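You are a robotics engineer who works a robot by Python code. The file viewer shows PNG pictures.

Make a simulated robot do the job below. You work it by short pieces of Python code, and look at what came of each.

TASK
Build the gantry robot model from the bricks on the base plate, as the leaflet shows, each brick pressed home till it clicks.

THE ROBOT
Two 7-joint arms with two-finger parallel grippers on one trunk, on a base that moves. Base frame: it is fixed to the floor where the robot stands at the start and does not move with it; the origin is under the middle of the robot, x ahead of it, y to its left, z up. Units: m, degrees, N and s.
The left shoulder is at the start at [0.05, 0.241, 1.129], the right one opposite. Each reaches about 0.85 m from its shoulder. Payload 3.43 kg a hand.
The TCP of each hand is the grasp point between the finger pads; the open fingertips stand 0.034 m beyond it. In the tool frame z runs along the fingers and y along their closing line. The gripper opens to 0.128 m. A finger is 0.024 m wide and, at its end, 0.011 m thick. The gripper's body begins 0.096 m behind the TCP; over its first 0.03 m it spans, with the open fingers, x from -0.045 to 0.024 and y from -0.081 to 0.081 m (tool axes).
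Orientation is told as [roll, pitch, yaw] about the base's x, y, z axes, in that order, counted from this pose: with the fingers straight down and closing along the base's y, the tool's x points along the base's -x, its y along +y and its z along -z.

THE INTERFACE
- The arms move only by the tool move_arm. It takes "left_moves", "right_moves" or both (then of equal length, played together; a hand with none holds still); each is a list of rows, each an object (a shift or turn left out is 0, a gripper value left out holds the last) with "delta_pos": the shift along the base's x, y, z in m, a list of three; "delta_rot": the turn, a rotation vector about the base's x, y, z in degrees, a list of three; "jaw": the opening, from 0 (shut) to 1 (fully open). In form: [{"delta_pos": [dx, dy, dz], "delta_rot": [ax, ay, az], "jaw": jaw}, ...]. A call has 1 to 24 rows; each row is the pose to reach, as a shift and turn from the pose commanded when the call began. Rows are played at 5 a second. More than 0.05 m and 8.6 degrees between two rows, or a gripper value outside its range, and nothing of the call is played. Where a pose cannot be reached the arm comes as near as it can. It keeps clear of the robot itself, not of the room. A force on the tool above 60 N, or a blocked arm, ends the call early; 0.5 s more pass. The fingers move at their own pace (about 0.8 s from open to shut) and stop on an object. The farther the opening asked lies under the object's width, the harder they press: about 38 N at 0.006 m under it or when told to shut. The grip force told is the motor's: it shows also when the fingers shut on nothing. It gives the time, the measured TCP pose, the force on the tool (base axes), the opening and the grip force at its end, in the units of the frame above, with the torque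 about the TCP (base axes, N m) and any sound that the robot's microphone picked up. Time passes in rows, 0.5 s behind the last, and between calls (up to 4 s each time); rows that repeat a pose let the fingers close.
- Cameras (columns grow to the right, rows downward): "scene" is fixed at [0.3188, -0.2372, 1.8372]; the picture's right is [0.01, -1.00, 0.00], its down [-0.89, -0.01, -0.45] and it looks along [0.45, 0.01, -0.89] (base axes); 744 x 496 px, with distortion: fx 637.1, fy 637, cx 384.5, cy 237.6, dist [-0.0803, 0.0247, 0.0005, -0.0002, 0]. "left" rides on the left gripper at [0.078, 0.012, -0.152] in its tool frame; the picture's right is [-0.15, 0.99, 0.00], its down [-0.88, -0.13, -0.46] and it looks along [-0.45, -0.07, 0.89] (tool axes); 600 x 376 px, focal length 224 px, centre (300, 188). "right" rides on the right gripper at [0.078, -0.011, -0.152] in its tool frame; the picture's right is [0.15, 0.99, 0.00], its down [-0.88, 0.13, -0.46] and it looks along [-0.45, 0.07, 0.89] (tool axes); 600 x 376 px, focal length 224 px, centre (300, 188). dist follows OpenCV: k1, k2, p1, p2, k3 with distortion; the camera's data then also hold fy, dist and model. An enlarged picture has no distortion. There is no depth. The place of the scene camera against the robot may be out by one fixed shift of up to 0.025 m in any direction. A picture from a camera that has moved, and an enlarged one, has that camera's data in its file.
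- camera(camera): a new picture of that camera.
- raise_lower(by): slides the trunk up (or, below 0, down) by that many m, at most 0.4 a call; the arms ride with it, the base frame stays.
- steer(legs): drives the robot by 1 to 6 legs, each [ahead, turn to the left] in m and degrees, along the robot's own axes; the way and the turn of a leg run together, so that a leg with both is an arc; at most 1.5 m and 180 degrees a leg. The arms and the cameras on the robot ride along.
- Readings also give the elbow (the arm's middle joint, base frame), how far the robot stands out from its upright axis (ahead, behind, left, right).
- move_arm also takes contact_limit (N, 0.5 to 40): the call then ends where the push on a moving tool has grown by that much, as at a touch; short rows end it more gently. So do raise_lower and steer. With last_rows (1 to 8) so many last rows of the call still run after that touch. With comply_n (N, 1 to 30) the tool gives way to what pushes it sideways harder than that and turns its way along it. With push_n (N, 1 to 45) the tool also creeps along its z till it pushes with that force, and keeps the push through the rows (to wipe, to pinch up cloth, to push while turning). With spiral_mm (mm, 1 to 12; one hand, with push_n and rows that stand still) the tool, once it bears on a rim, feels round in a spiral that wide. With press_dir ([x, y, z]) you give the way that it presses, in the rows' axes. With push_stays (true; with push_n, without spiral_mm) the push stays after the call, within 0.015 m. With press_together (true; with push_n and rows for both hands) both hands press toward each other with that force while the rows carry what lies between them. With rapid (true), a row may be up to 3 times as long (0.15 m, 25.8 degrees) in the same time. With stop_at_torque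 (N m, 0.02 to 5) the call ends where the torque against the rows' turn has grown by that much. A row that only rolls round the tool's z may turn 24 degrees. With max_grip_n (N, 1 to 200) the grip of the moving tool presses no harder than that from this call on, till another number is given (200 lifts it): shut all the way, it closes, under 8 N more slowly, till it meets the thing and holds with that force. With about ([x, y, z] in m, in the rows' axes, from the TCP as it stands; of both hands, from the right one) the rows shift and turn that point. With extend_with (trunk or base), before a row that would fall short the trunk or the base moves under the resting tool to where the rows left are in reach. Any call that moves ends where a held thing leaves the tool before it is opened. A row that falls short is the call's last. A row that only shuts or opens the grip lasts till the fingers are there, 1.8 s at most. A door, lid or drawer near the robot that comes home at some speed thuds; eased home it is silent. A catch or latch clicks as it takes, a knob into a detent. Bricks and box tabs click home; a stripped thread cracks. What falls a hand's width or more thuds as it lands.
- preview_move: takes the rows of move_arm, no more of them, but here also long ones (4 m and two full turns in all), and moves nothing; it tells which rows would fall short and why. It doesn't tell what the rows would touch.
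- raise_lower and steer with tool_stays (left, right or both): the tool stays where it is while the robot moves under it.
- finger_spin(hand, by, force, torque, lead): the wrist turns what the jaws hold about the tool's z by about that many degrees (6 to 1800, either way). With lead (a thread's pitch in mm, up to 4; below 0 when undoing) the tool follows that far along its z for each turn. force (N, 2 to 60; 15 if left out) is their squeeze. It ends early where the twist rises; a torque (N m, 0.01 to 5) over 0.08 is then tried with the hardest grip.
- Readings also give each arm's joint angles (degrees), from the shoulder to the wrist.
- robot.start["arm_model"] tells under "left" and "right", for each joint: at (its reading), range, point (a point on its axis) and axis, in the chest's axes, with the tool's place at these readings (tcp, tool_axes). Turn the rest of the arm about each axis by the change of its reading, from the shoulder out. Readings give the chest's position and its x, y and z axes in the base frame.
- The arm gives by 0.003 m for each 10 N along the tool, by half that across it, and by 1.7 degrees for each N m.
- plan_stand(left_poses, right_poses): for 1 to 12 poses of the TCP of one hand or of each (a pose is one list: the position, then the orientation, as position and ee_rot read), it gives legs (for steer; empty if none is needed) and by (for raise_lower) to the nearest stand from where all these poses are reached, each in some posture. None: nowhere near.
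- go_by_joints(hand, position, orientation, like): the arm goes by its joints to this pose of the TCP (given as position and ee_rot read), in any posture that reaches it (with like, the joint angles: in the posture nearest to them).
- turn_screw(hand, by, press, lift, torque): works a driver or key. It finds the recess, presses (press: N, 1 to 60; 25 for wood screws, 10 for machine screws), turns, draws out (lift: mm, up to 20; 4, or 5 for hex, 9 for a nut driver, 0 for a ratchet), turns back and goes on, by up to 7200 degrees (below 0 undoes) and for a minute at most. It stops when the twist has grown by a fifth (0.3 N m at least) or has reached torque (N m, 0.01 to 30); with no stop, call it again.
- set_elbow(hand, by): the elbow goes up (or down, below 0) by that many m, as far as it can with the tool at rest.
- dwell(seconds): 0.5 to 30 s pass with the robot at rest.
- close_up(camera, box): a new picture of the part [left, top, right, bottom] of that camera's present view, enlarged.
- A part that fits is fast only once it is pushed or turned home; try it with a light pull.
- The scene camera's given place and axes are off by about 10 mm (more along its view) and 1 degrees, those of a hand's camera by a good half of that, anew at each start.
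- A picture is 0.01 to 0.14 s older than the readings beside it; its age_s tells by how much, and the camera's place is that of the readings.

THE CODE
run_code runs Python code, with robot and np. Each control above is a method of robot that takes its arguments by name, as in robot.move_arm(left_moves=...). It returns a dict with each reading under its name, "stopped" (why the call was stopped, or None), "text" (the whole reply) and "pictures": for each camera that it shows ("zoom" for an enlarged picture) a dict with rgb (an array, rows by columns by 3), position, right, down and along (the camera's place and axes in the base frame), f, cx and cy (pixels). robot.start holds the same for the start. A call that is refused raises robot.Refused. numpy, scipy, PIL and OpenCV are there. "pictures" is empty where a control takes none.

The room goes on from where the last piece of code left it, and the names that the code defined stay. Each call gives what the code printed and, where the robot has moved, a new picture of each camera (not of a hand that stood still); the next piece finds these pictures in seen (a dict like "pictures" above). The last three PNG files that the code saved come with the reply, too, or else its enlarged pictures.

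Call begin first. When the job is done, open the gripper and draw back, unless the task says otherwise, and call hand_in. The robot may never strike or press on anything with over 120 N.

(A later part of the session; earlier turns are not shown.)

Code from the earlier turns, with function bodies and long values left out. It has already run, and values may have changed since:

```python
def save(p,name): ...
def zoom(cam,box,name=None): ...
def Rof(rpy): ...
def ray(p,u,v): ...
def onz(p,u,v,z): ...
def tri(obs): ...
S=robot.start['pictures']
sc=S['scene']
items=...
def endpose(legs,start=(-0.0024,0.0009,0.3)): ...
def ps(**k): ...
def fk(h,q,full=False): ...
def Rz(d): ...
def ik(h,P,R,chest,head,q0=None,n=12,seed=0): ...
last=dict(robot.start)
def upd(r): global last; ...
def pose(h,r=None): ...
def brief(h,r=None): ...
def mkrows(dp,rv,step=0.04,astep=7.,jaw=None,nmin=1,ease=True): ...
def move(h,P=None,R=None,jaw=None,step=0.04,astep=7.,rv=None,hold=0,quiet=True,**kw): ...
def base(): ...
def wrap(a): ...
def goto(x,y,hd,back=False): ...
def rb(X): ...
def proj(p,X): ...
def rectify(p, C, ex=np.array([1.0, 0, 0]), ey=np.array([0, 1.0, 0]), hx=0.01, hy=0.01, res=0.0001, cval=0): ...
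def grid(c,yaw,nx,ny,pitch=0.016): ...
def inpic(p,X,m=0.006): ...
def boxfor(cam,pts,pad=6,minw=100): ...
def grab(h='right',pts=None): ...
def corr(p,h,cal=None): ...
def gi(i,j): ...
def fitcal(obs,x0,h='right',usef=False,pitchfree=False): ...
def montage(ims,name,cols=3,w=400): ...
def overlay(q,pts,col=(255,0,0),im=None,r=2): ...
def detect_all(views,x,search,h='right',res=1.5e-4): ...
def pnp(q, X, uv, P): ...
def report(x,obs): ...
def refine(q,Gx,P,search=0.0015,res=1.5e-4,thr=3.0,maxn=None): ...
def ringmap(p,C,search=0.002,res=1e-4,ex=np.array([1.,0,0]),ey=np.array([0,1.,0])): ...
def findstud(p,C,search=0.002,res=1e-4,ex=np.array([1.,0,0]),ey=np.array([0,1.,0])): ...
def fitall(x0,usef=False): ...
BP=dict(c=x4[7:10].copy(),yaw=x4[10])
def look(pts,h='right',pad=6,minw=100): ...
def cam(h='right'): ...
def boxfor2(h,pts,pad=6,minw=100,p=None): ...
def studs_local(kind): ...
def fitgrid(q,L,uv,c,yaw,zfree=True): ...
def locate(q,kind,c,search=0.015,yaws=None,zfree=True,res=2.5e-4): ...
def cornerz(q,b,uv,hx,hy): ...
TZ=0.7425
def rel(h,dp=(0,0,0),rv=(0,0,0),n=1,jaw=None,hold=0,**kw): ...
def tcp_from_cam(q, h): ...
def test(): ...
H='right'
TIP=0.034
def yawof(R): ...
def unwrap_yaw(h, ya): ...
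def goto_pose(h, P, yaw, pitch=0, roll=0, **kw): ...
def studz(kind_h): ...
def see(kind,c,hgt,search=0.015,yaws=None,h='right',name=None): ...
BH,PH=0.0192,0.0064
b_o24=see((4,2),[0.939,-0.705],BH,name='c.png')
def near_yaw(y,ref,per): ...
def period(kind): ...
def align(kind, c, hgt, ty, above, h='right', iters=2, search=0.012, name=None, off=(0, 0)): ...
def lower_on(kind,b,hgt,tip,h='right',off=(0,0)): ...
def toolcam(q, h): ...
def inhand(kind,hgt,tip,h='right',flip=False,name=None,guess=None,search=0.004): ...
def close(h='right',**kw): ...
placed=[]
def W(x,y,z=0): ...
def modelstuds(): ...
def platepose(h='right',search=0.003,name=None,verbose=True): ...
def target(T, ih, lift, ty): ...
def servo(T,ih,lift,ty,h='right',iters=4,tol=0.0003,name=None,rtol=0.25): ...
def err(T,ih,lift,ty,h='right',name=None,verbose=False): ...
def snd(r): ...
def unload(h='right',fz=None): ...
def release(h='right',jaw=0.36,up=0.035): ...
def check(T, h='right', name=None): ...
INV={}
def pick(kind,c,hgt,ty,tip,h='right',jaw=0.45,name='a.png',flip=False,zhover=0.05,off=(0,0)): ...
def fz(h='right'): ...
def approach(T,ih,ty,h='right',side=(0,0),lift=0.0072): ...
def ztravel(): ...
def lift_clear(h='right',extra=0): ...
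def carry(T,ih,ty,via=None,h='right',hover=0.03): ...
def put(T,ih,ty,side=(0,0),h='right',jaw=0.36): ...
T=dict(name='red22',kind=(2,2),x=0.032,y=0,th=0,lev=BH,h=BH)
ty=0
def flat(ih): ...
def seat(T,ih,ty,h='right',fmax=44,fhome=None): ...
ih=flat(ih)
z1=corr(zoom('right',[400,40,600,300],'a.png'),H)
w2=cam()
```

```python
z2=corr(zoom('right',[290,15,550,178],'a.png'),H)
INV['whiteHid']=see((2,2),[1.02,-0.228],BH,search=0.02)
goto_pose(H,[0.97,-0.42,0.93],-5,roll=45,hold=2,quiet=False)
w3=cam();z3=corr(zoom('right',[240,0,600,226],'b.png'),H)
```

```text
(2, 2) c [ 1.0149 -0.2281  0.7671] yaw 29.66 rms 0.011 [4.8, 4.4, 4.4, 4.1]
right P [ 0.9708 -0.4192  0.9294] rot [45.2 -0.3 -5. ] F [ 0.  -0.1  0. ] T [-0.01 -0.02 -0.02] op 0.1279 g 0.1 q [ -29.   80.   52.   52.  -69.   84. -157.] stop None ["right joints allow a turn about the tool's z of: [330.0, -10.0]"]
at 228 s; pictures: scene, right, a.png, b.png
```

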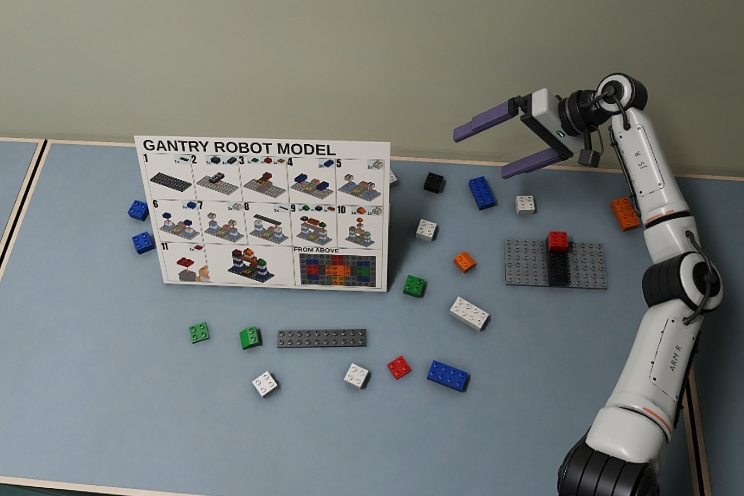

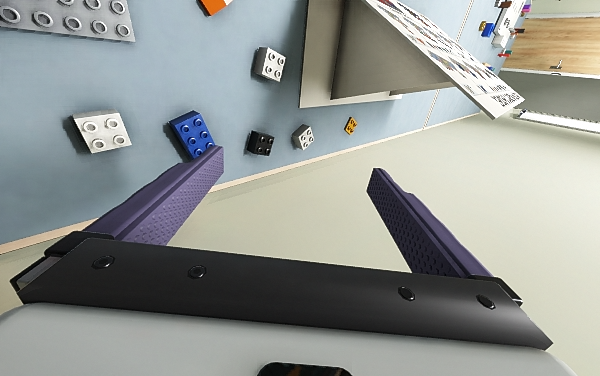

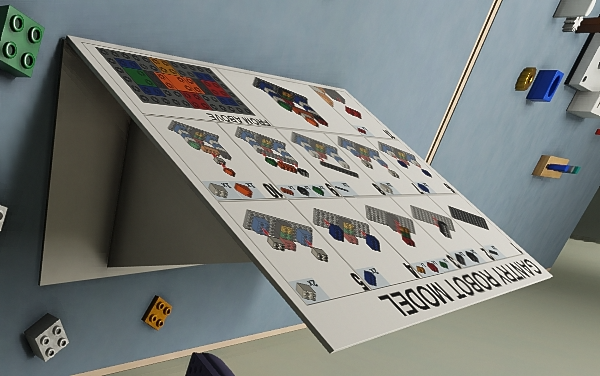

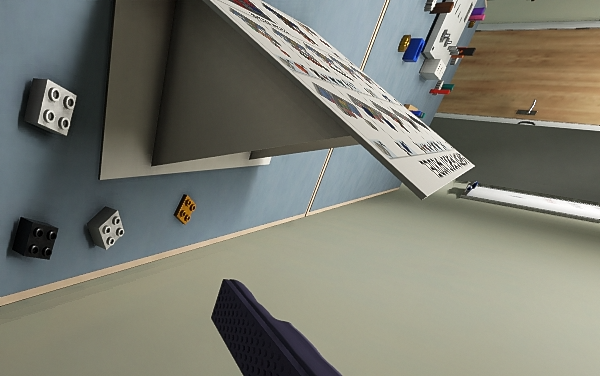

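```python
print('top R',tri([(z2,334,351),(z3,427,196)]))
print('top L',tri([(z2,552,276),(z3,474,165)]))
print('rear R',tri([(z2,41,285),(z3,100,180),(z1,347,243)]))
print('prop foot',tri([(z2,107,267),(z3,152,165),(z1,429,256)]))
print('front R',tri([(z2,68,36),(z1,452,27)]))
o,d=ray(z3,350,135);print('prop top',o+d*(-0.143-o[1])/d[1])
print('prop2 foot',onz(z3,249,159,TZ+0.003),'rear L',onz(z3,270,164,TZ+0.003))
print('far edge',onz(z3,2,306,TZ),onz(z3,305,217,TZ),onz(z3,150,263,TZ),onz(w3,2,253,TZ))
print('shadow edge on wall?',[ (x,(lambda o,d:o+d*(x-o[0])/d[0])(*ray(z3,60,303))) for x in (1.09,1.1,1.12)])
# scene camera correction
known=[((522,359),[0.642,-0.4757,0.764]),((469,311),[0.7285,-0.3855,0.764]),((357,374),[0.6087,-0.1858,0.764]),((264,382),[0.5891,-0.0291,0.764]),((316,398),[0.5664,-0.1181,0.764]),((482,190),[0.9871,-0.4195,0.764]),((566,203),[0.9634,-0.586,0.764]),((626,212),[0.9474,-0.7043,0.764]),((435,180),[1.008,-0.323,0.764])]
A=np.array([np.r_[onz(sc,*uv,0.764)[:2],1] for uv,X in known]);Y=np.array([X[:2] for uv,X in known]);AF=np.linalg.lstsq(A,Y,rcond=None)[0];print(np.round((A@AF-Y)*1000,1))
def scn(u,v,z=0.764): return np.r_[onz(sc,u,v,z)[:2],1]@AF
for k in ['blueA','blueB','gplate','gslope','p210','rplate','blue24b','green22']: print(k,scn(*items[k],0.751 if k in('gplate','p210','rplate') else 0.764))
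print('leaflet BL',scn(165,284,TZ))
```

```text
top R (array([ 0.9209, -0.2379,  1.0093]), [np.float64(4.2495658668503487e-05), np.float64(4.2495658668426034e-05)])
top L (array([0.9254, 0.1841, 1.0082]), [np.float64(0.0003664589516170543), np.float64(0.00036645895161643377)])
rear R (array([ 0.9705, -0.2123,  0.7179]), [np.float64(0.0042033020147547095), np.float64(0.00320728927508626), np.float64(0.005003946627354094)])
prop foot (array([ 0.9531, -0.1537,  0.7475]), [np.float64(0.0014050927272110539), np.float64(0.00039717545369109293), np.float64(0.0010309556851357152)])
front R (array([ 0.7735, -0.2443,  0.7632]), [np.float64(0.0005805778003512911), np.float64(0.0005805778003513131)])
prop top [ 0.8983 -0.143   0.9356]
prop2 foot [0.9565 0.1005 0.7455] rear L [0.9683 0.1895 0.7455]
far edge [ 1.0762 -0.3568  0.7425] [1.1102 0.5118 0.7425] [ 1.0863 -0.119   0.7425] [ 1.0654 -0.6066  0.7425]
shadow edge on wall? [(1.09, array([ 1.09  , -0.2905,  0.7527])), (1.1, array([ 1.1  , -0.279,  0.739])), (1.12, array([ 1.12  , -0.256 ,  0.7117]))]
[[ 0.9 -0.7]
 [ 2.   0.4]
 [-0.1 -1.4]
 [ 0.2  2.5]
 [-1.8 -0.9]
 [ 0.5  0.8]
 [-0.6  0.8]
 [-1.3  0.5]
 [ 0.2 -1.9]]
blueA [0.9275 0.2668]
blueB [0.857  0.2442]
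gplate [0.6799 0.107 ]
gslope [0.6715 0.0077]
p210 [ 0.6761 -0.1202]
rplate [ 0.6267 -0.2601]
blue24b [ 0.6129 -0.3454]
green22 [ 0.7809 -0.2864]
leaflet BL [0.7756 0.1884]
at 228 s; pictures: none, as the robot has not moved
```

```python
print('legs',onz(S['right'],225,90.5,0),onz(S['right'],213,86.5,0),onz(S['right'],460,137,0),onz(S['left'],412,73,0),onz(S['left'],163,103,0))
def boxpts(x,y,z,n=(3,5,2)):
    return np.array(np.meshgrid(np.linspace(*x,n[0]),np.linspace(*y,n[1]),np.linspace(*z,n[2]),indexing='ij')).reshape(3,-1).T
def handpts(op):
    o=op/2;parts={}
    parts['finger']=(np.array([[sx*0.012,sy*(o+t),z] for sx in(-1,1) for sy in(-1,1) for z,tt in[(0.034,0.011),(0.01,0.016),(-0.02,0.022),(-0.06,0.026),(-0.096,0.028)] for t in(0,tt)]),0)
    parts['rail']=(boxpts((-0.045,0.024),(-0.081,0.081),(-0.126,-0.096),(4,11,2)),0)
    parts['body']=(boxpts((-0.045,0.03),(-0.07,0.07),(-0.165,-0.126),(4,9,3)),0)
    parts['wrist']=(np.array([[0,0,z] for z in(-0.17,-0.19,-0.21)]),0.048)
    parts['j6']=(np.array([[0,0,-0.236]]),0.06)
    parts['cam']=(np.array([[0.085,-0.011,-0.165],[0.06,-0.005,-0.18]]),0.03)
    return parts
def dbox(X,c,half,Rb=np.eye(3)):
    d=np.abs((X-c)@Rb)-half;return np.linalg.norm(np.maximum(d,0),axis=1)+np.minimum(d.max(1),0)
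sl=np.array([0.922-0.768,0,1.009-0.745]);LS=np.linalg.norm(sl);sl/=LS
RS=np.stack([sl,[0,1,0],np.cross(sl,[0,1,0])],1)
def dprop(X,y):
    a=np.array([0.957,0.745]);b=np.array([0.897,0.955]);n=np.array([b[1]-a[1],a[0]-b[0]]);n/=np.linalg.norm(n)
    d1=(X[:,[0,2]]-a)@n;d2=(X-[0.768,0,0.745])@RS[:,2]*np.sign(RS[2,2])
    return np.hypot(np.maximum(np.maximum(d1,d2),0),np.maximum(np.abs(X[:,1]-y)-0.005,0))
def envd(X):
    top=max([b['lev']+b['h'] for b in placed]+[0])
    E={'table':np.where(X[:,0]>0.33,X[:,2]-TZ,1),'wall':(1.088+0.039*(X[:,1]+0.12))-X[:,0],
       'sheet':dbox(X,np.array([0.845,-0.026,0.877]),np.array([LS/2,0.214,0.004]),RS),
       'foot':dbox(X,np.array([0.868,-0.026,0.744]),np.array([0.1,0.214,0.002])),'prop':np.minimum(dprop(X,-0.15),dprop(X,0.10))}
    if placed: E['model']=np.min([dbox(X,W(b['x'],b['y'],b['lev']+b['h']/2-0.002),np.array([0.008*(2 if b['kind']=='slope' else b['kind'][0]),0.008*(2 if b['kind']=='slope' else b['kind'][1]),b['h']/2+0.002]),Rz(BP['yaw']+b['th'])) for b in placed],0)
    return E
def clear(P,R,op,elbow=None,shoulder=None,top=4,skip=()):
    parts={k:(np.array(P)+v@R.T,r) for k,(v,r) in handpts(op).items()}
    if elbow is not None:
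        w=np.array(P)+R@[0,0,-0.236];t=np.linspace(0,1,12)[:,None]
        parts['fore']=(w+(np.array(elbow)-w)*t,0.045);parts['elbow']=(np.array([elbow]),0.062)
        if shoulder is not None: parts['upper']=(shoulder+(np.array(elbow)-shoulder)*t,0.06)
    out=[]
    for k,(X,r) in parts.items():
        for e,d in envd(X).items():
            if (k,e) not in skip: out.append((round(float(d.min()-r),3),k,e))
    return sorted(out)[:top]
def shoulder(h='right'):
    return np.array(last['chest position'])+np.array(last['chest axes']).T@np.array([0.05,-0.241 if h=='right' else 0.241,0])
def nowclear(h='right',top=4,**k):
    P,R=pose(h);return clear(P,R,last[h+'_opening'],last[h+'_elbow'],shoulder(h),top,**k)
print(shoulder(),nowclear())
def tilted(c,az,t,low,ahead=0):
    # TCP pose with the fingers' lowest edge 'low' over the table and 'ahead' beyond c along the approach azimuth; camera on top
    R=Rof([0,t,az-180]);V=np.array([c[0]+ahead*np.cos(np.radians(az)),c[1]+ahead*np.sin(np.radians(az)),TZ+low])
    return V-R@np.array([-0.012 if t>0 else 0.012,0,TIP]),R
for az in (75,80,85,90):
    for t in (50,60,65):
        P,R=tilted(INV['yplate']['c'],az,t,0.001,0.005);print(az,t,P+R@[0,0,-0.236],clear(P,R,0.06,skip=[('finger','table')]))
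for az,t in [(29.7,45),(29.7,55),(60,45),(80,45),(90,45)]:
    P,R=tilted(INV['whiteHid']['c'],az,t,0.003,0.0);print('white',az,t,P+R@[0,0,-0.236],clear(P,R,0.06,skip=[('finger','table')]),clear(P+[0,0,0.03],R,0.06,top=1))
print('black',clear([1.008,-0.322,0.7835],Rof([0,0,-19.4]),0.057,skip=[('finger','table')]),clear([1.008,-0.322,0.8335],Rof([0,0,-19.4]),0.057))
```

```text
legs [ 0.394  -0.7452  0.    ] [ 0.3843 -0.8037  0.    ] [0.443  0.5189 0.    ] [0.4366 0.5053 0.    ] [ 0.3939 -0.7336  0.    ]
[ 0.396  -0.4967  1.0789] [(0.054, 'j6', 'wall'), (0.062, 'rail', 'wall'), (0.063, 'body', 'wall'), (0.064, 'wrist', 'wall')]
75 50 [ 0.9651 -0.2495  0.9262] [(0.0, 'body', 'prop'), (0.0, 'rail', 'prop'), (0.007, 'finger', 'prop'), (0.009, 'finger', 'foot')]
75 60 [ 0.9577 -0.2773  0.8889] [(0.0, 'body', 'prop'), (0.0, 'finger', 'prop'), (0.0, 'rail', 'prop'), (0.009, 'finger', 'foot')]
75 65 [ 0.9547 -0.2887  0.8685] [(0.0, 'finger', 'prop'), (0.0, 'rail', 'prop'), (0.007, 'body', 'prop'), (0.008, 'finger', 'foot')]
80 50 [ 0.9817 -0.2532  0.9262] [(0.0, 'rail', 'prop'), (0.003, 'body', 'prop'), (0.004, 'rail', 'wall'), (0.008, 'finger', 'foot')]
80 60 [ 0.9767 -0.2815  0.8889] [(0.0, 'rail', 'prop'), (0.003, 'finger', 'prop'), (0.006, 'body', 'prop'), (0.007, 'rail', 'wall')]
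80 65 [ 0.9746 -0.2931  0.8685] [(0.0, 'rail', 'prop'), (0.005, 'finger', 'prop'), (0.008, 'finger', 'foot'), (0.008, 'rail', 'wall')]
85 50 [ 0.9985 -0.2554  0.9262] [(-0.003, 'rail', 'wall'), (0.001, 'rail', 'prop'), (0.007, 'finger', 'foot'), (0.009, 'body', 'wall')]
85 60 [ 0.996  -0.284   0.8889] [(-0.002, 'rail', 'wall'), (0.001, 'rail', 'prop'), (0.007, 'finger', 'foot'), (0.01, 'body', 'wall')]
85 65 [ 0.9949 -0.2958  0.8685] [(-0.001, 'rail', 'wall'), (0.0, 'rail', 'prop'), (0.007, 'finger', 'foot'), (0.01, 'finger', 'prop')]
90 50 [ 1.0154 -0.2561  0.9262] [(-0.012, 'rail', 'wall'), (-0.002, 'body', 'wall'), (0.004, 'rail', 'prop'), (0.006, 'finger', 'foot')]
90 60 [ 1.0154 -0.2849  0.8889] [(-0.012, 'rail', 'wall'), (-0.002, 'body', 'wall'), (0.004, 'rail', 'prop'), (0.006, 'finger', 'foot')]
90 65 [ 1.0154 -0.2967  0.8685] [(-0.012, 'rail', 'wall'), (-0.003, 'body', 'wall'), (0.005, 'rail', 'prop'), (0.006, 'finger', 'foot')]
white 29.7 45 [ 0.8564 -0.3185  0.9449] [(0.001, 'body', 'sheet'), (0.015, 'cam', 'sheet'), (0.015, 'wrist', 'sheet'), (0.019, 'finger', 'foot')] [(-0.003, 'body', 'sheet')]
white 29.7 55 [ 0.8287 -0.3343  0.9102] [(-0.0, 'body', 'sheet'), (0.011, 'cam', 'sheet'), (0.015, 'finger', 'foot'), (0.024, 'wrist', 'sheet')] [(0.002, 'body', 'sheet')]
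white 60 45 [ 0.9237 -0.3861  0.9449] [(0.011, 'finger', 'foot'), (0.025, 'finger', 'wall'), (0.028, 'rail', 'wall'), (0.046, 'body', 'wall')] [(0.025, 'finger', 'wall')]
white 80 45 [ 0.9832 -0.4078  0.9449] [(-0.002, 'rail', 'wall'), (0.007, 'finger', 'foot'), (0.011, 'body', 'wall'), (0.02, 'finger', 'wall')] [(-0.002, 'rail', 'wall')]
white 90 45 [ 1.0149 -0.4106  0.9449] [(-0.017, 'rail', 'wall'), (-0.008, 'body', 'wall'), (0.002, 'j6', 'wall'), (0.006, 'finger', 'foot')] [(-0.017, 'rail', 'wall')]
black [(0.005, 'rail', 'wall'), (0.008, 'body', 'wall'), (0.012, 'j6', 'wall'), (0.024, 'wrist', 'wall')] [(0.005, 'rail', 'wall'), (0.008, 'body', 'wall'), (0.012, 'j6', 'wall'), (0.024, 'wrist', 'wall')]
at 228 s; pictures: none, as the robot has not moved
```

```python
def endp(legs): return endpose(legs,tuple(base()))
def ps(poses):
    r=robot.plan_stand(right_poses=[[float(a) for a in p] for p in poses]);print(np.round(poses,2).tolist(),'->',r['legs'],r['by'], np.array(endp(r['legs'])) if r['legs'] is not None else None)
goto_pose(H,[0.80,-0.45,0.95],-20,quiet=False)
drag=[1.015,-0.095,0.775,52,0,0]
ps([drag]);ps([drag,[1.008,-0.322,0.783,0,0,-19]]);ps([drag,[1.008,-0.322,0.783,0,0,-19],[0.98,-0.55,0.783,0,0,-19]]);ps([[1.03,-0.45,0.783,0,0,-19]]);ps([[1.02,-0.40,0.783,0,0,-19]])
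b=base();
def r2w(x,y,z): b=base();return np.array([b[0],b[1],0])+Rz(b[2])@np.array([x,y,z])
r=move('left',P=r2w(0.25,0.52,0.95),R=[0,-20,b[2]-140],quiet=False)
la=cam('left')
```

```text
right P [ 0.7979 -0.4504  0.9524] rot [  0.1  -0.1 -20. ] F [ 0.1 -0.1  0. ] T [0.01 0.01 0.03] op 0.1279 g 0.0 q [ -66.   78.   91.  101.  -91.  115. -100.] stop None ["right joints allow a turn about the tool's z of: [270.0, -70.0]"]
[[1.01, -0.1, 0.78, 52.0, 0.0, 0.0]] -> [[0.0, 18.4], [0.2372, 0.0], [0.0, -3.4]] -0.2 [ 0.198 -0.193 77.4  ]
[[1.01, -0.1, 0.78, 52.0, 0.0, 0.0], [1.01, -0.32, 0.78, 0.0, 0.0, -19.0]] -> None None None
[[1.01, -0.1, 0.78, 52.0, 0.0, 0.0], [1.01, -0.32, 0.78, 0.0, 0.0, -19.0], [0.98, -0.55, 0.78, 0.0, 0.0, -19.0]] -> None None None
[[1.03, -0.45, 0.78, 0.0, 0.0, -19.0]] -> None None None
[[1.02, -0.4, 0.78, 0.0, 0.0, -19.0]] -> None None None
left P [-0.0863  0.0311  0.9693] rot [ -0.2 -19.9 -88.5] F [0.2 0.4 1. ] T [0.05 0.   0.02] op 0.128 g 0.1 q [ 159.   83. -143.  105.  -63.  116.   54.] stop None ['left hand out of reach, approached as far as the arm can: row 9 (row 9: joint 3, 6 at its end (1 is at the shoulder); short by 0.022 m and 2.0 degrees)', "left joints allow a turn about the tool's z of: [220.0, -110.0]"]
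at 233 s; pictures: scene, right, left
```

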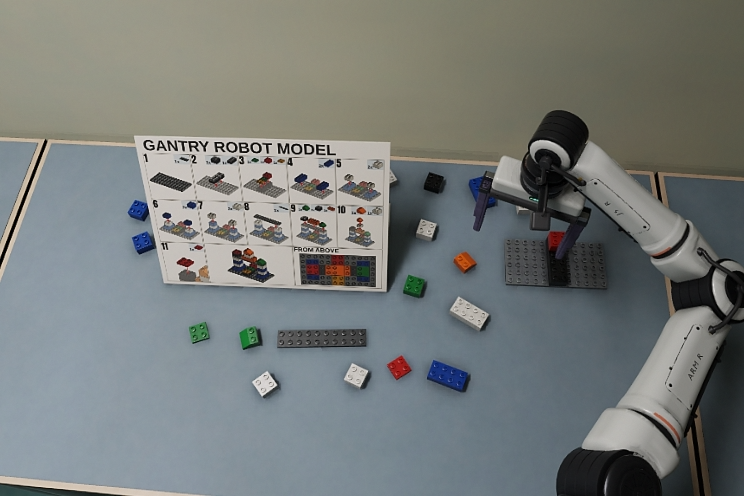

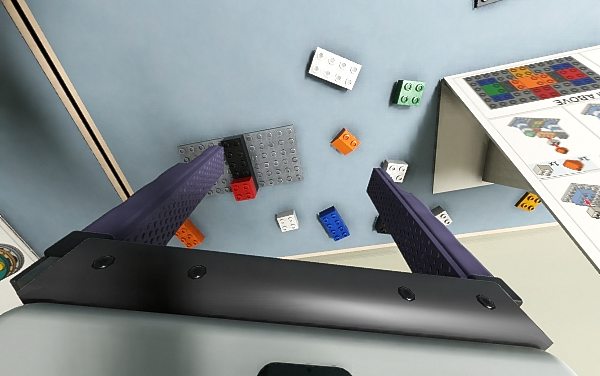

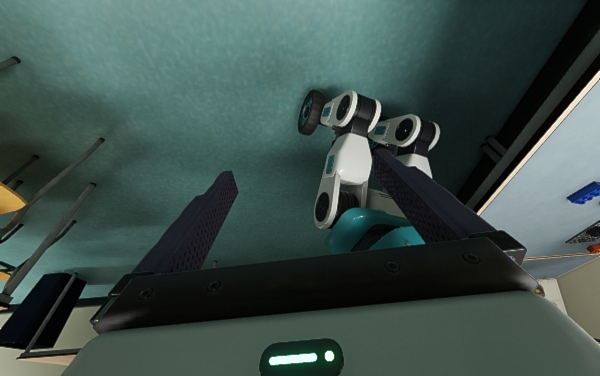

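```python
lb=zoom('left',[270,70,530,260],'a.png')
r=move('left',P=r2w(0.50,0.0,1.0),R=[0,-35,base()[2]-180],quiet=False)
lc=zoom('left',[170,30,470,260],'b.png')
```

```text
left P [0.3358 0.0194 0.9946] rot [  -0.5  -33.4 -113.5] F [ 0.  -0.9 -0.2] T [-0.01  0.06  0.04] op 0.128 g 0.0 q [ 115.   -9. -147.   32.   -9.  115.   32.] stop None ['left hand out of reach, approached as far as the arm can: row 12 (row 12: joint 3, 6 at its end (1 is at the shoulder); short by 0.019 m and 1.0 degrees)', "left joints allow a turn about the tool's z of: [200.0, -140.0]"]
at 236 s; pictures: scene, left, a.png, b.png
```

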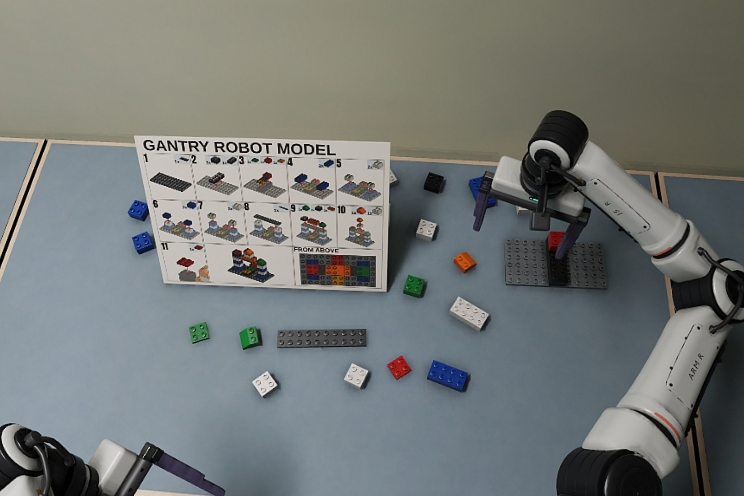

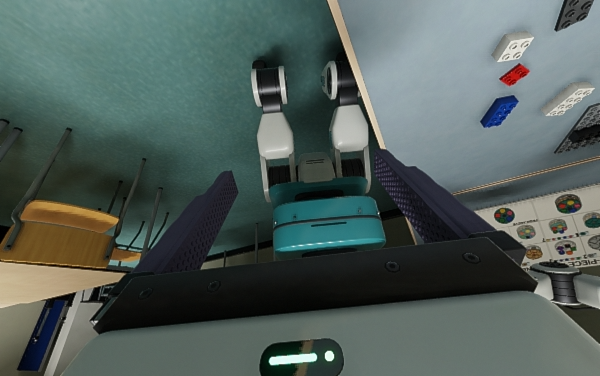

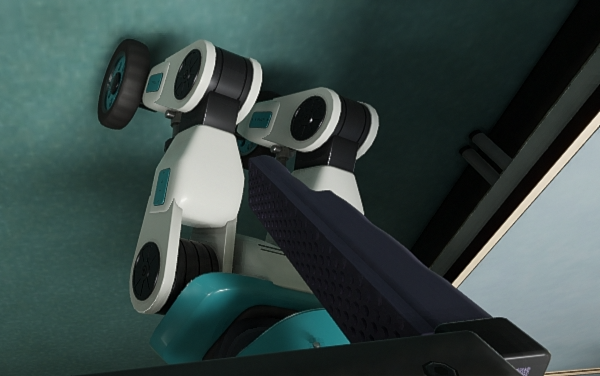

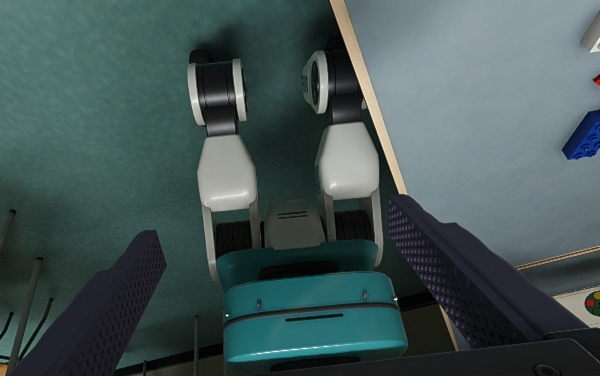

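```python
print('skirting bottom',[onz(lb,*uv,0)[:2] for uv in [(410,250),(470,140),(578,3)]],'far legs',onz(lb,468,155,0.01),onz(lb,478,138,0.01))
print('skirting top?',[[ (z,onz(lb,*uv,z)[0].round(3)) for z in (0.06,0.08,0.1)] for uv in [(445,280),(598,45)]])
print('wheel',rb(onz(lb,112,82,0.1)),rb(onz(lb,128,40,0.1)),rb(onz(lb,108,126,0.1)))
for n,a,b in [('L knee outer',(187,74),(189,94)),('L hip outer',(145,272),(209,258)),('L thigh corner',(183,215),(202,200)),('latch',(316,343),(259,303))]:
    X,e=tri([(lb,*a),(lc,*b)]);print(n,rb(X),np.round(e,4))
for uv in [(224,300),(397,290),(406,345),(216,262),(376,246)]:
    o,d=ray(lc,*uv);o=rb(o);d=Rz(-base()[2])@d;print(uv,[np.round(o+d*(x-o[0])/d[0],3) for x in (0.0,0.05,0.1)])
```

```text
skirting bottom [array([ 1.0386, -1.3029]), array([ 1.0149, -0.7744]), array([ 1.081 , -0.3824])] far legs [ 1.0277 -0.8263  0.01  ] [ 1.0265 -0.7617  0.01  ]
skirting top? [[(0.06, np.float64(1.204)), (0.08, np.float64(1.179)), (0.1, np.float64(1.154))], [(0.06, np.float64(1.138)), (0.08, np.float64(1.114)), (0.1, np.float64(1.09))]]
wheel [-0.0592  0.2215  0.1   ] [0.046  0.2256 0.1   ] [-0.1762  0.1853  0.1   ]
L knee outer [0.1381 0.1868 0.3933] [0.0031 0.0031]
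L hip outer [-0.0859  0.1911  0.6541] [0.0042 0.0042]
L thigh corner [0.0282 0.1758 0.6023] [0.0147 0.0147]
latch [0.0745 0.0754 0.8454] [0.0012 0.0012]
(224, 300) [array([0.   , 0.144, 0.803]), array([0.05 , 0.136, 0.825]), array([0.1  , 0.128, 0.847])]
(397, 290) [array([ 0.   , -0.176,  0.815]), array([ 0.05 , -0.158,  0.836]), array([ 0.1  , -0.14 ,  0.857])]
(406, 345) [array([-0.   , -0.166,  0.917]), array([ 0.05 , -0.149,  0.929]), array([ 0.1  , -0.132,  0.942])]
(216, 262) [array([0.   , 0.158, 0.72 ]), array([0.05 , 0.149, 0.749]), array([0.1  , 0.141, 0.777])]
(376, 246) [array([ 0.   , -0.159,  0.718]), array([ 0.05 , -0.143,  0.746]), array([ 0.1  , -0.126,  0.775])]
at 236 s; pictures: none, as the robot has not moved
```

```python
r=move('left',P=r2w(0.40,0.22,0.95),R=[0,-10,base()[2]-110],quiet=False)
r=move('left',P=[0.12,0.0,0.80],R=[0,-45,-50],quiet=False)
ld=cam('left');le=zoom('left',[150,30,450,250],'a.png')
```

```text
left P [0.1477 0.0294 0.9514] rot [  0.1 -10.  -48. ] F [1.  0.2 0.8] T [ 0.01  0.03 -0.02] op 0.128 g 0.1 q [ 140.   49. -133.  111.  -53.   74.  114.] stop None ["left joints allow a turn about the tool's z of: [300.0, -60.0]"]
left P [ 0.1177 -0.0002  0.8004] rot [ -0.4 -44.8 -49.3] F [ 0.1 -0.1  0.7] T [-0.01 -0.01  0.01] op 0.128 g 0.1 q [ 100.   68. -123.  102.  -42.   66.   80.] stop None ["left joints allow a turn about the tool's z of: [260.0, -100.0]"]
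at 241 s; pictures: scene, left, a.png
```

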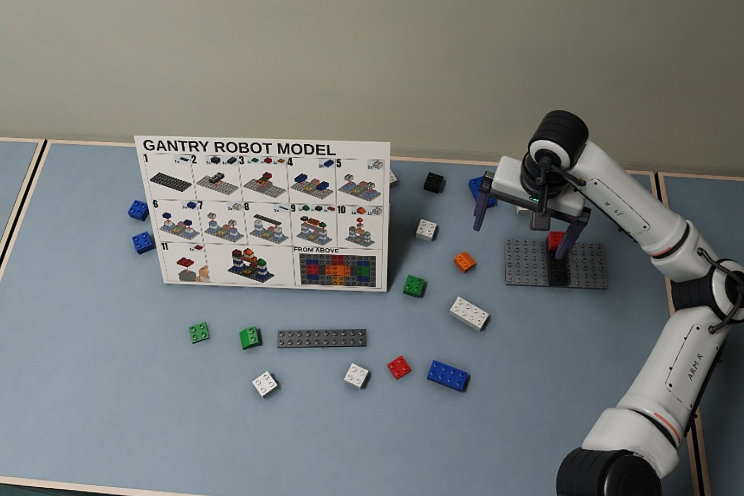

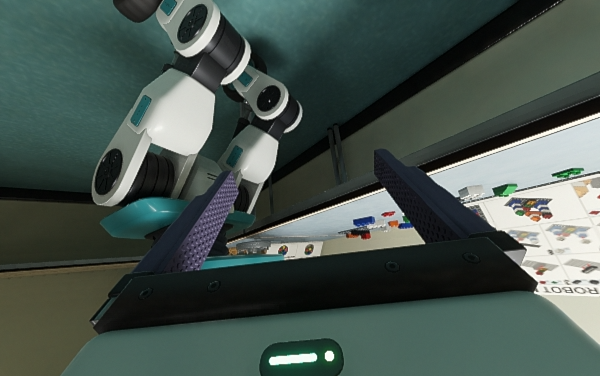

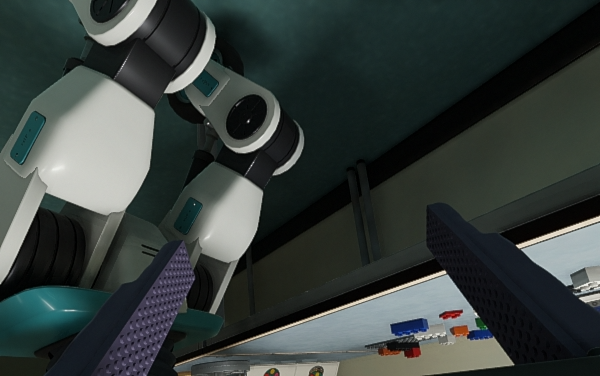

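```python
def onedge(p,uv,inset):
    o,d=ray(p,*uv);n=np.array([1,-0.039,0]);return o+d*((0.3945+inset)-o@n)/(d@n)
for uv in [(597,167),(330,285),(597,188),(597,212),(330,308)]: print(uv,onedge(le,uv,0.0),onedge(le,uv,0.02))
print('far leg feet',onz(le,351,170,0),onz(le,362,164,0))
print('skirting floor edge',[onz(le,*uv,0)[:2] for uv in [(590,5),(450,105),(300,210)]])
print('skirting top',[[onz(le,*uv,z)[0].round(3) for z in (0.06,0.08,0.1)] for uv in [(597,43),(450,143),(300,237)]])
```

```text
(597, 167) [0.3966 0.0529 0.6988] [0.4164 0.0487 0.6905]
(330, 285) [ 0.3833 -0.2876  0.7023] [ 0.4024 -0.3099  0.6941]
(597, 188) [0.3964 0.0479 0.716 ] [0.4162 0.0434 0.7086]
(597, 212) [0.3961 0.0422 0.7354] [0.416  0.0375 0.7291]
(330, 308) [ 0.383  -0.2939  0.7359] [ 0.4022 -0.3166  0.7296]
far leg feet [ 1.0329 -0.8226  0.    ] [ 1.045  -0.7698  0.    ]
skirting floor edge [array([1.0911, 0.0127]), array([ 1.0778, -0.3842]), array([ 1.0371, -1.2001])]
skirting top [[np.float64(1.16), np.float64(1.132), np.float64(1.103)], [np.float64(1.174), np.float64(1.145), np.float64(1.116)], [np.float64(1.14), np.float64(1.112), np.float64(1.084)]]
at 241 s; pictures: none, as the robot has not moved
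```

```python
r=move('left',P=r2w(0.40,0.15,1.0),R=[0,-20,base()[2]-150],quiet=False)
r=move('left',P=r2w(0.42,0.02,1.03),R=[0,-25,base()[2]-175],quiet=False)
goto_pose(H,r2w(0.28,-0.42,0.97),-20,quiet=False);print(last['right_elbow'])
r=upd(robot.raise_lower(by=-0.11));print(r['stopped'],last['chest position'],snd(r));brief(H);print(nowclear())
r=upd(robot.steer(legs=[[0.0,float(78-base()[2])]]));print(r['stopped'],base(),nowclear())
pl=zoom('left',[220,30,520,260],'a.png')
```

```text
left P [ 0.2136 -0.0057  0.9989] rot [ -0.1 -20.2 -87.8] F [ 0.2 -0.2  0.3] T [ 0.02 -0.03  0.03] op 0.128 g 0.1 q [ 124.   37. -111.   93.  -44.   92.   81.] stop None ["left joints allow a turn about the tool's z of: [270.0, -110.0]"]
left P [ 0.3365 -0.0454  1.0312] rot [   0.2  -24.9 -112.9] F [-0.2 -0.5  0.6] T [-0.02  0.   -0.02] op 0.128 g 0.1 q [ 116.    7. -103.   62.  -40.  107.   62.] stop None ["left joints allow a turn about the tool's z of: [240.0, -130.0]"]
right P [ 0.663  -0.3752  0.9672] rot [ -0.4  -0.3 -20.5] F [-0.1  0.7  0.7] T [ 0.01  0.02 -0.01] op 0.1279 g 0.0 q [-60.  85.  88. 125. -75. 115. -64.] stop None ["right joints allow a turn about the tool's z of: [230.0, -100.0]"]
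[0.6725, -0.6432, 1.0754]
None [0.1606, -0.4278, 0.9695] []
right P [ 0.6625 -0.3739  0.8578] rot [ -0.4  -0.1 -20.5] F [ 0.5 -0.7 -1.3] T [ 0.01  0.03 -0.02] op 0.1279 g 0.0 q [-56.  86.  85. 124. -75. 115. -64.] stop None []
[(0.081, 'finger', 'table'), (0.116, 'finger', 'sheet'), (0.123, 'finger', 'foot'), (0.15, 'rail', 'sheet')]
None [ 0.1561 -0.4308 77.7   ] [(0.08, 'finger', 'table'), (0.14, 'finger', 'sheet'), (0.143, 'finger', 'foot'), (0.144, 'finger', 'prop')]
at 251 s; pictures: scene, right, left, a.png
```

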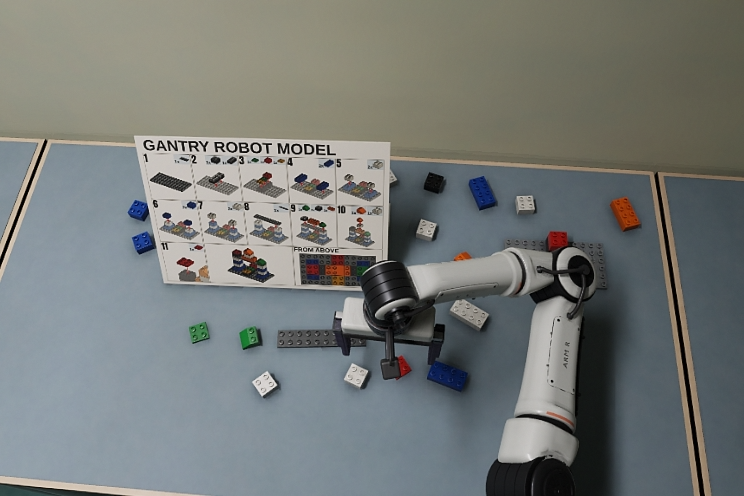

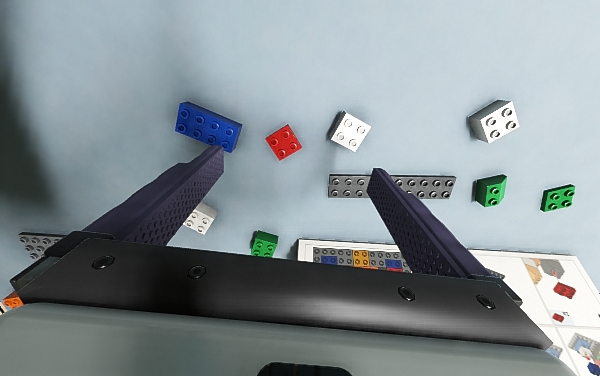

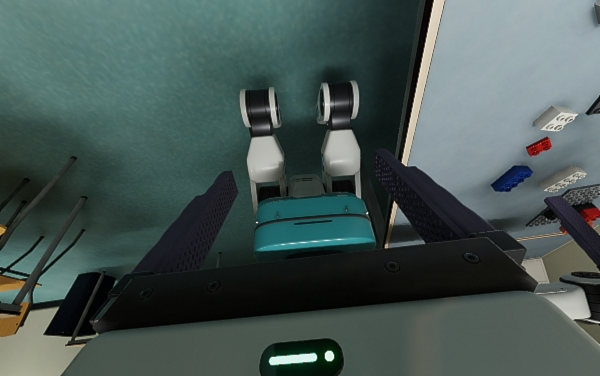

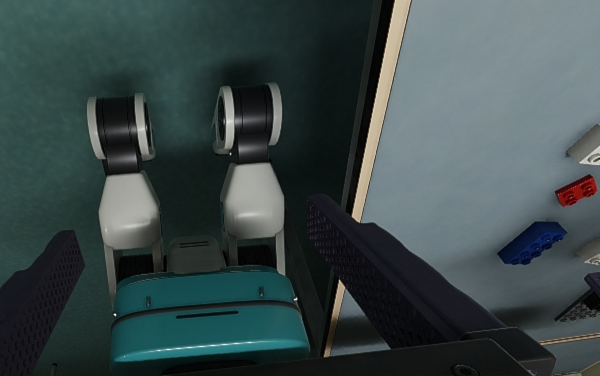

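```python
r=upd(robot.steer(legs=[[0.20,0.0]]));print(r['stopped'],base(),nowclear(),snd(r))
r=upd(robot.steer(legs=[[0.0,float(88-base()[2])]]));print(r['stopped'],base(),nowclear(),snd(r))
pl=zoom('left',[220,30,520,260],'a.png')
```

```text
stopped in leg 1: the robot was blocked (the scanner: something stands in the base's way); the commanded pose is now the measured one [ 0.1964 -0.2534 77.8   ] [(0.081, 'finger', 'table'), (0.089, 'elbow', 'sheet'), (0.091, 'upper', 'sheet'), (0.106, 'finger', 'sheet')] []
None [ 0.199  -0.2543 88.1   ] [(0.063, 'elbow', 'sheet'), (0.065, 'upper', 'sheet'), (0.08, 'fore', 'sheet'), (0.082, 'finger', 'table')] []
at 258 s; pictures: scene, right, left, a.png
```

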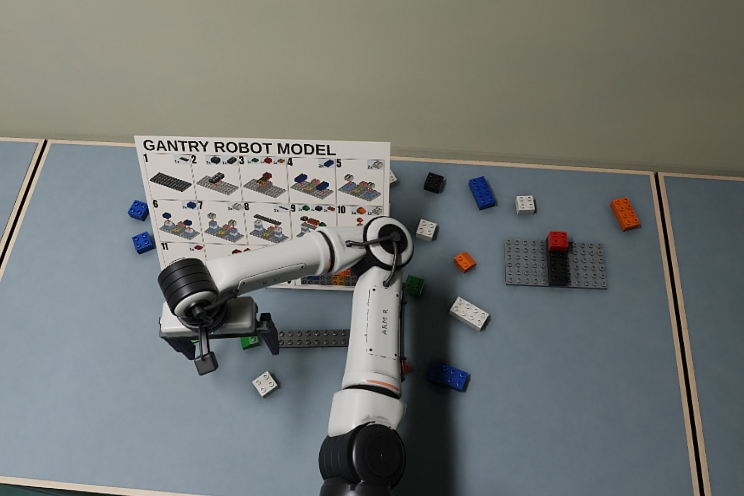

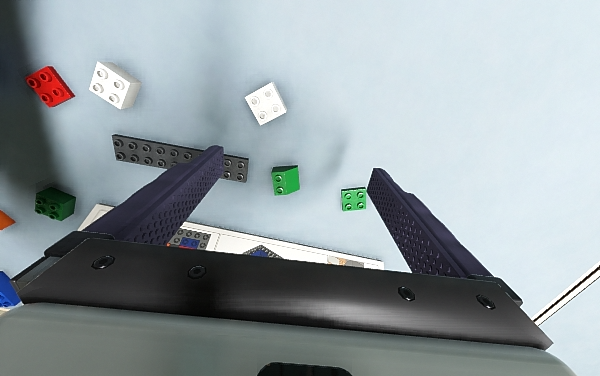

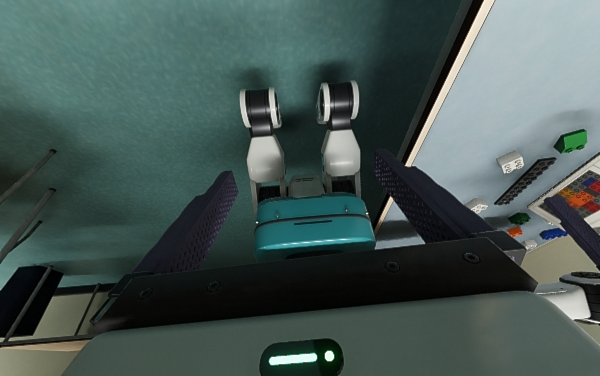

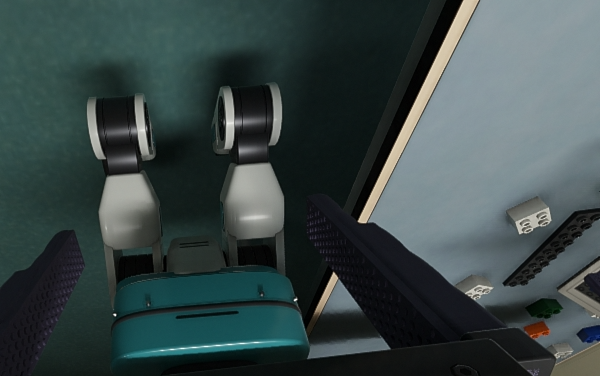

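```python
INV['gplate']=see((2,2),[0.68,0.107],PH)
INV['gslope']=see('slope',[0.6715,0.0077],BH,yaws=np.arange(80,125,1.5),name='a.png')
INV['rplate']=see((2,2),[0.6267,-0.26],PH)
r=upd(robot.steer(legs=[[-0.17,0.0]]));print(r['stopped'],base(),nowclear(),snd(r),shoulder())
```

```text
(2, 2) c [0.6823 0.1027 0.7536] yaw 20.95 rms 0.01 [5.0, 4.8, 4.8, 4.7]
slope c [0.6736 0.0085 0.7662] yaw 108.0 rms 0.01 [4.7, 4.8]
(2, 2) c [ 0.6288 -0.261   0.7542] yaw 34.19 rms 0.022 [4.3, 4.4, 4.5, 4.6]
None [ 0.1898 -0.425  88.3   ] [(0.081, 'finger', 'table'), (0.137, 'elbow', 'sheet'), (0.139, 'upper', 'sheet'), (0.146, 'finger', 'sheet')] [] [ 0.4342 -0.3806  0.9696]
at 260 s; pictures: scene, right, left, a.png
```

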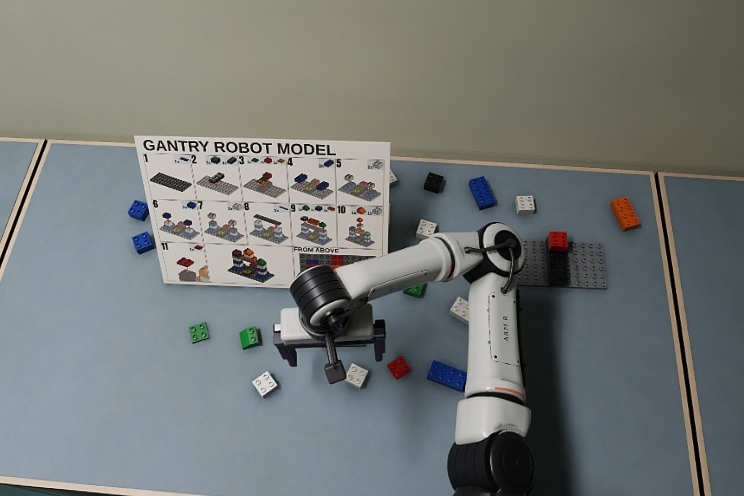

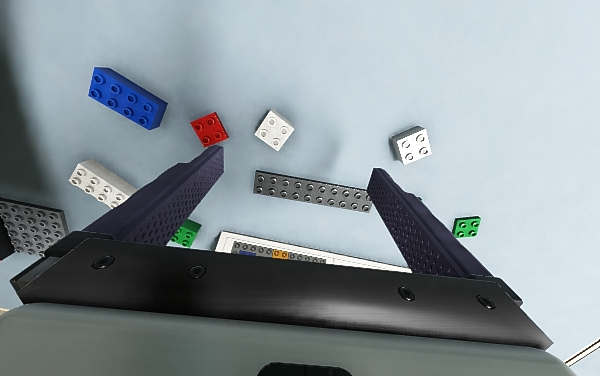

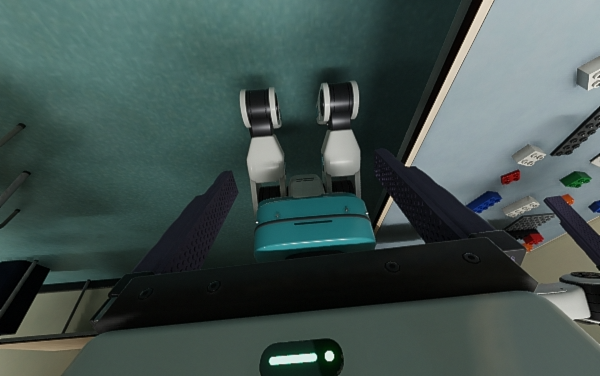

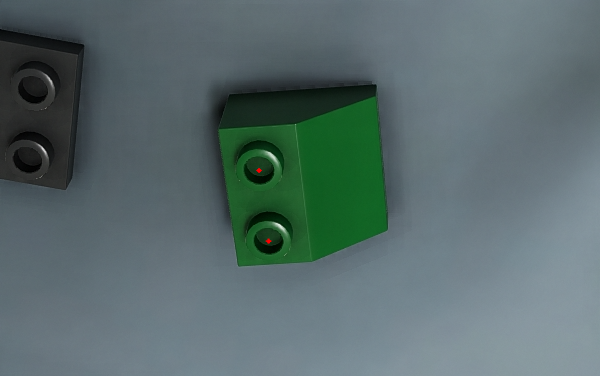

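```python
goto_pose(H,[0.66,0.02,0.84],15,jaw=0.45);print(nowclear())
ih=pick((2,2),INV['gplate']['c'],PH,20.95,0.0012,zhover=0.04);print(nowclear())
ih=flat(ih)
```

```text
[(0.064, 'finger', 'table'), (0.103, 'finger', 'sheet'), (0.107, 'finger', 'foot'), (0.13, 'finger', 'prop')]
right P [0.685  0.1033 0.8159] rot [-0.2 -0.2 20.8] F [0.6 0.5 0. ] T [ 0.01  0.01 -0.01] op 0.0573 g 0.1 q [ -60.  132.   48.   58.  -64.   86. -111.] stop None ["right joints allow a turn about the tool's z of: [290.0, -60.0]", 'stops so far: 1']
(2, 2) c [0.6818 0.1032 0.7528] yaw 21.13 rms 0.008 [4.7, 4.7, 4.7, 4.9]
  dp [ -2.8   0.1 -21.5] rv [0.33 0.25 0.29]
(2, 2) c [0.6826 0.104  0.7531] yaw 21.01 rms 0.017 [4.7, 4.6, 4.5, 5.0]
  down [  0.7  -0.4 -17.7]
right P [0.6814 0.104  0.777 ] rot [ 0.1 -0.3 20.8] F [-0.1 -1.   0.1] T [ 0.   -0.02  0.03] op 0.0573 g 0.0 q [ -61.  131.   43.   61.  -62.   79. -110.] stop None ["right joints allow a turn about the tool's z of: [290.0, -60.0]", 'stops so far: 1']
(2, 2) c [0.6818 0.1031 0.7536] yaw 21.11 rms 0.018 [5.0, 4.6, 4.4, 4.7]
  tips over table mm 1.19 centre off [ 0.2 -0.4]
right P [0.6814 0.104  0.7769] rot [ 0.2 -0.3 21.3] F [-0.2 -0.2 -0.5] T [0.02 0.01 0.01] op 0.0307 g 37.9 q [ -61.  131.   43.   61.  -62.   79. -111.] stop None ["right joints allow a turn about the tool's z of: [290.0, -60.0]", 'stops so far: 1']
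right P [0.6811 0.1037 0.8282] rot [ 0.2 -0.3 21.3] F [-0.5  0.4  0.3] T [ 0.04  0.04 -0.02] op 0.0307 g 38.0 q [ -56.  133.   43.   58.  -61.   85. -112.] stop None ["right joints allow a turn about the tool's z of: [290.0, -60.0]", 'stops so far: 1']
in hand mm [  0.42   0.35 -23.55] rot [-1.45 -0.44  0.39] rms 0.022 n 4
[(0.052, 'finger', 'table'), (0.078, 'finger', 'sheet'), (0.082, 'finger', 'foot'), (0.083, 'finger', 'prop')]
flat fit mm [  0.33   0.32 -23.39] 0.6 rms 0.06
at 269 s; pictures: scene, right, a.png
```

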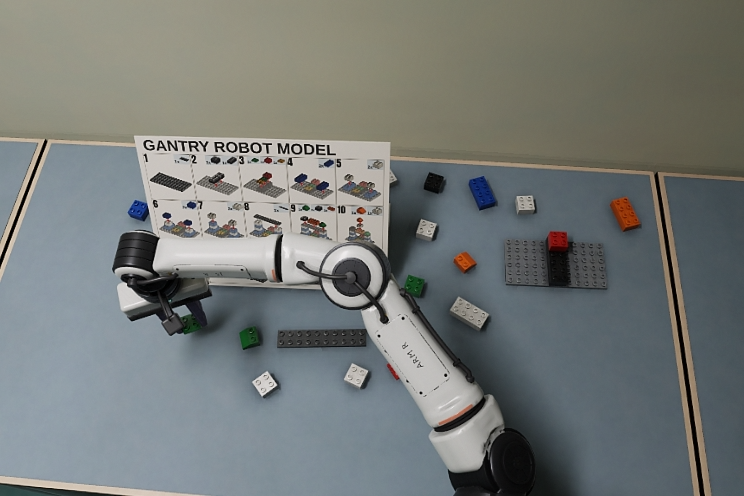

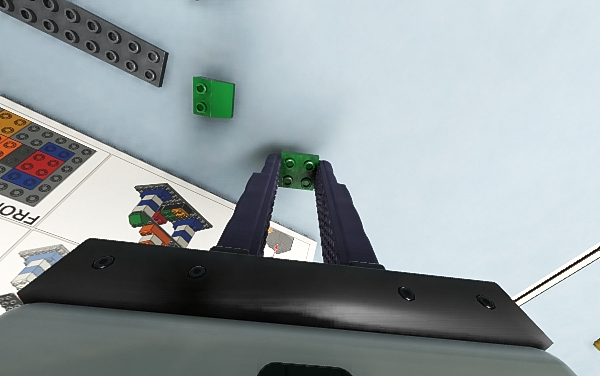

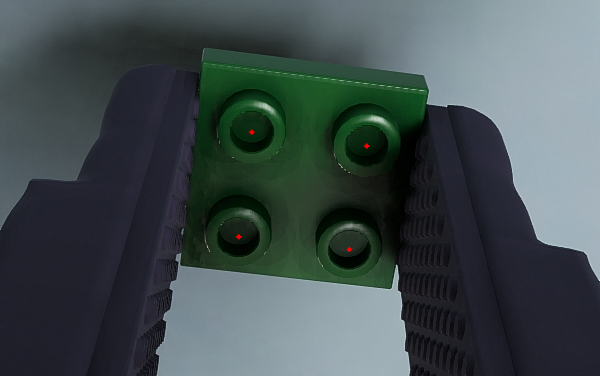

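```python
T=dict(name='gplate',kind=(2,2),x=0,y=0,th=0,lev=BH,h=PH);ty=0
goto_pose(H,[0.65,-0.15,0.845],0);print(nowclear(),last['right_elbow'])
goto_pose(H,[0.70,-0.35,0.85],-10,quiet=False);print(nowclear(),last['right_elbow'])
goto_pose(H,[0.79,-0.52,0.85],-5,quiet=False);print(nowclear(),last['right_elbow'])
```

```text
[(0.067, 'finger', 'table'), (0.12, 'finger', 'sheet'), (0.123, 'finger', 'foot'), (0.124, 'finger', 'prop')] [0.7435, -0.4043, 0.9458]
right P [ 0.6627 -0.2003  0.8438] rot [ 0.2 -0.1 -2.8] F [ 0.6  0.8 -0.5] T [ 0.01 -0.01  0.02] op 0.0307 g 38.2 q [-65.  72.  93. 127. -79. 116. -68.] stop None ['right hand out of reach, approached as far as the arm can: row 3 (row 3: joint 1, 6 at its end (1 is at the shoulder); short by 0.016 m and 1.0 degrees)', "right joints allow a turn about the tool's z of: [240.0, -100.0]", 'stops so far: 1']
[(0.067, 'finger', 'table'), (0.108, 'finger', 'sheet'), (0.112, 'finger', 'foot'), (0.114, 'finger', 'prop')] [0.7325, -0.4597, 0.9462]
right P [ 0.6651 -0.2059  0.8413] rot [ 0.7  0.  -2.7] F [ 0.2  0.4 -0.2] T [ 0.02  0.   -0.03] op 0.0307 g 37.5 q [-64.  71.  93. 128. -80. 116. -69.] stop None ['right hand out of reach, approached as far as the arm can: row 1 (row 1: joint 1, 6 at its end (1 is at the shoulder); short by 0.008 m and 0.0 degrees)', "right joints allow a turn about the tool's z of: [240.0, -100.0]", 'stops so far: 1']
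[(0.064, 'finger', 'table'), (0.105, 'finger', 'sheet'), (0.109, 'finger', 'foot'), (0.112, 'finger', 'prop')] [0.7334, -0.4679, 0.9379]
at 274 s; pictures: scene, right
```

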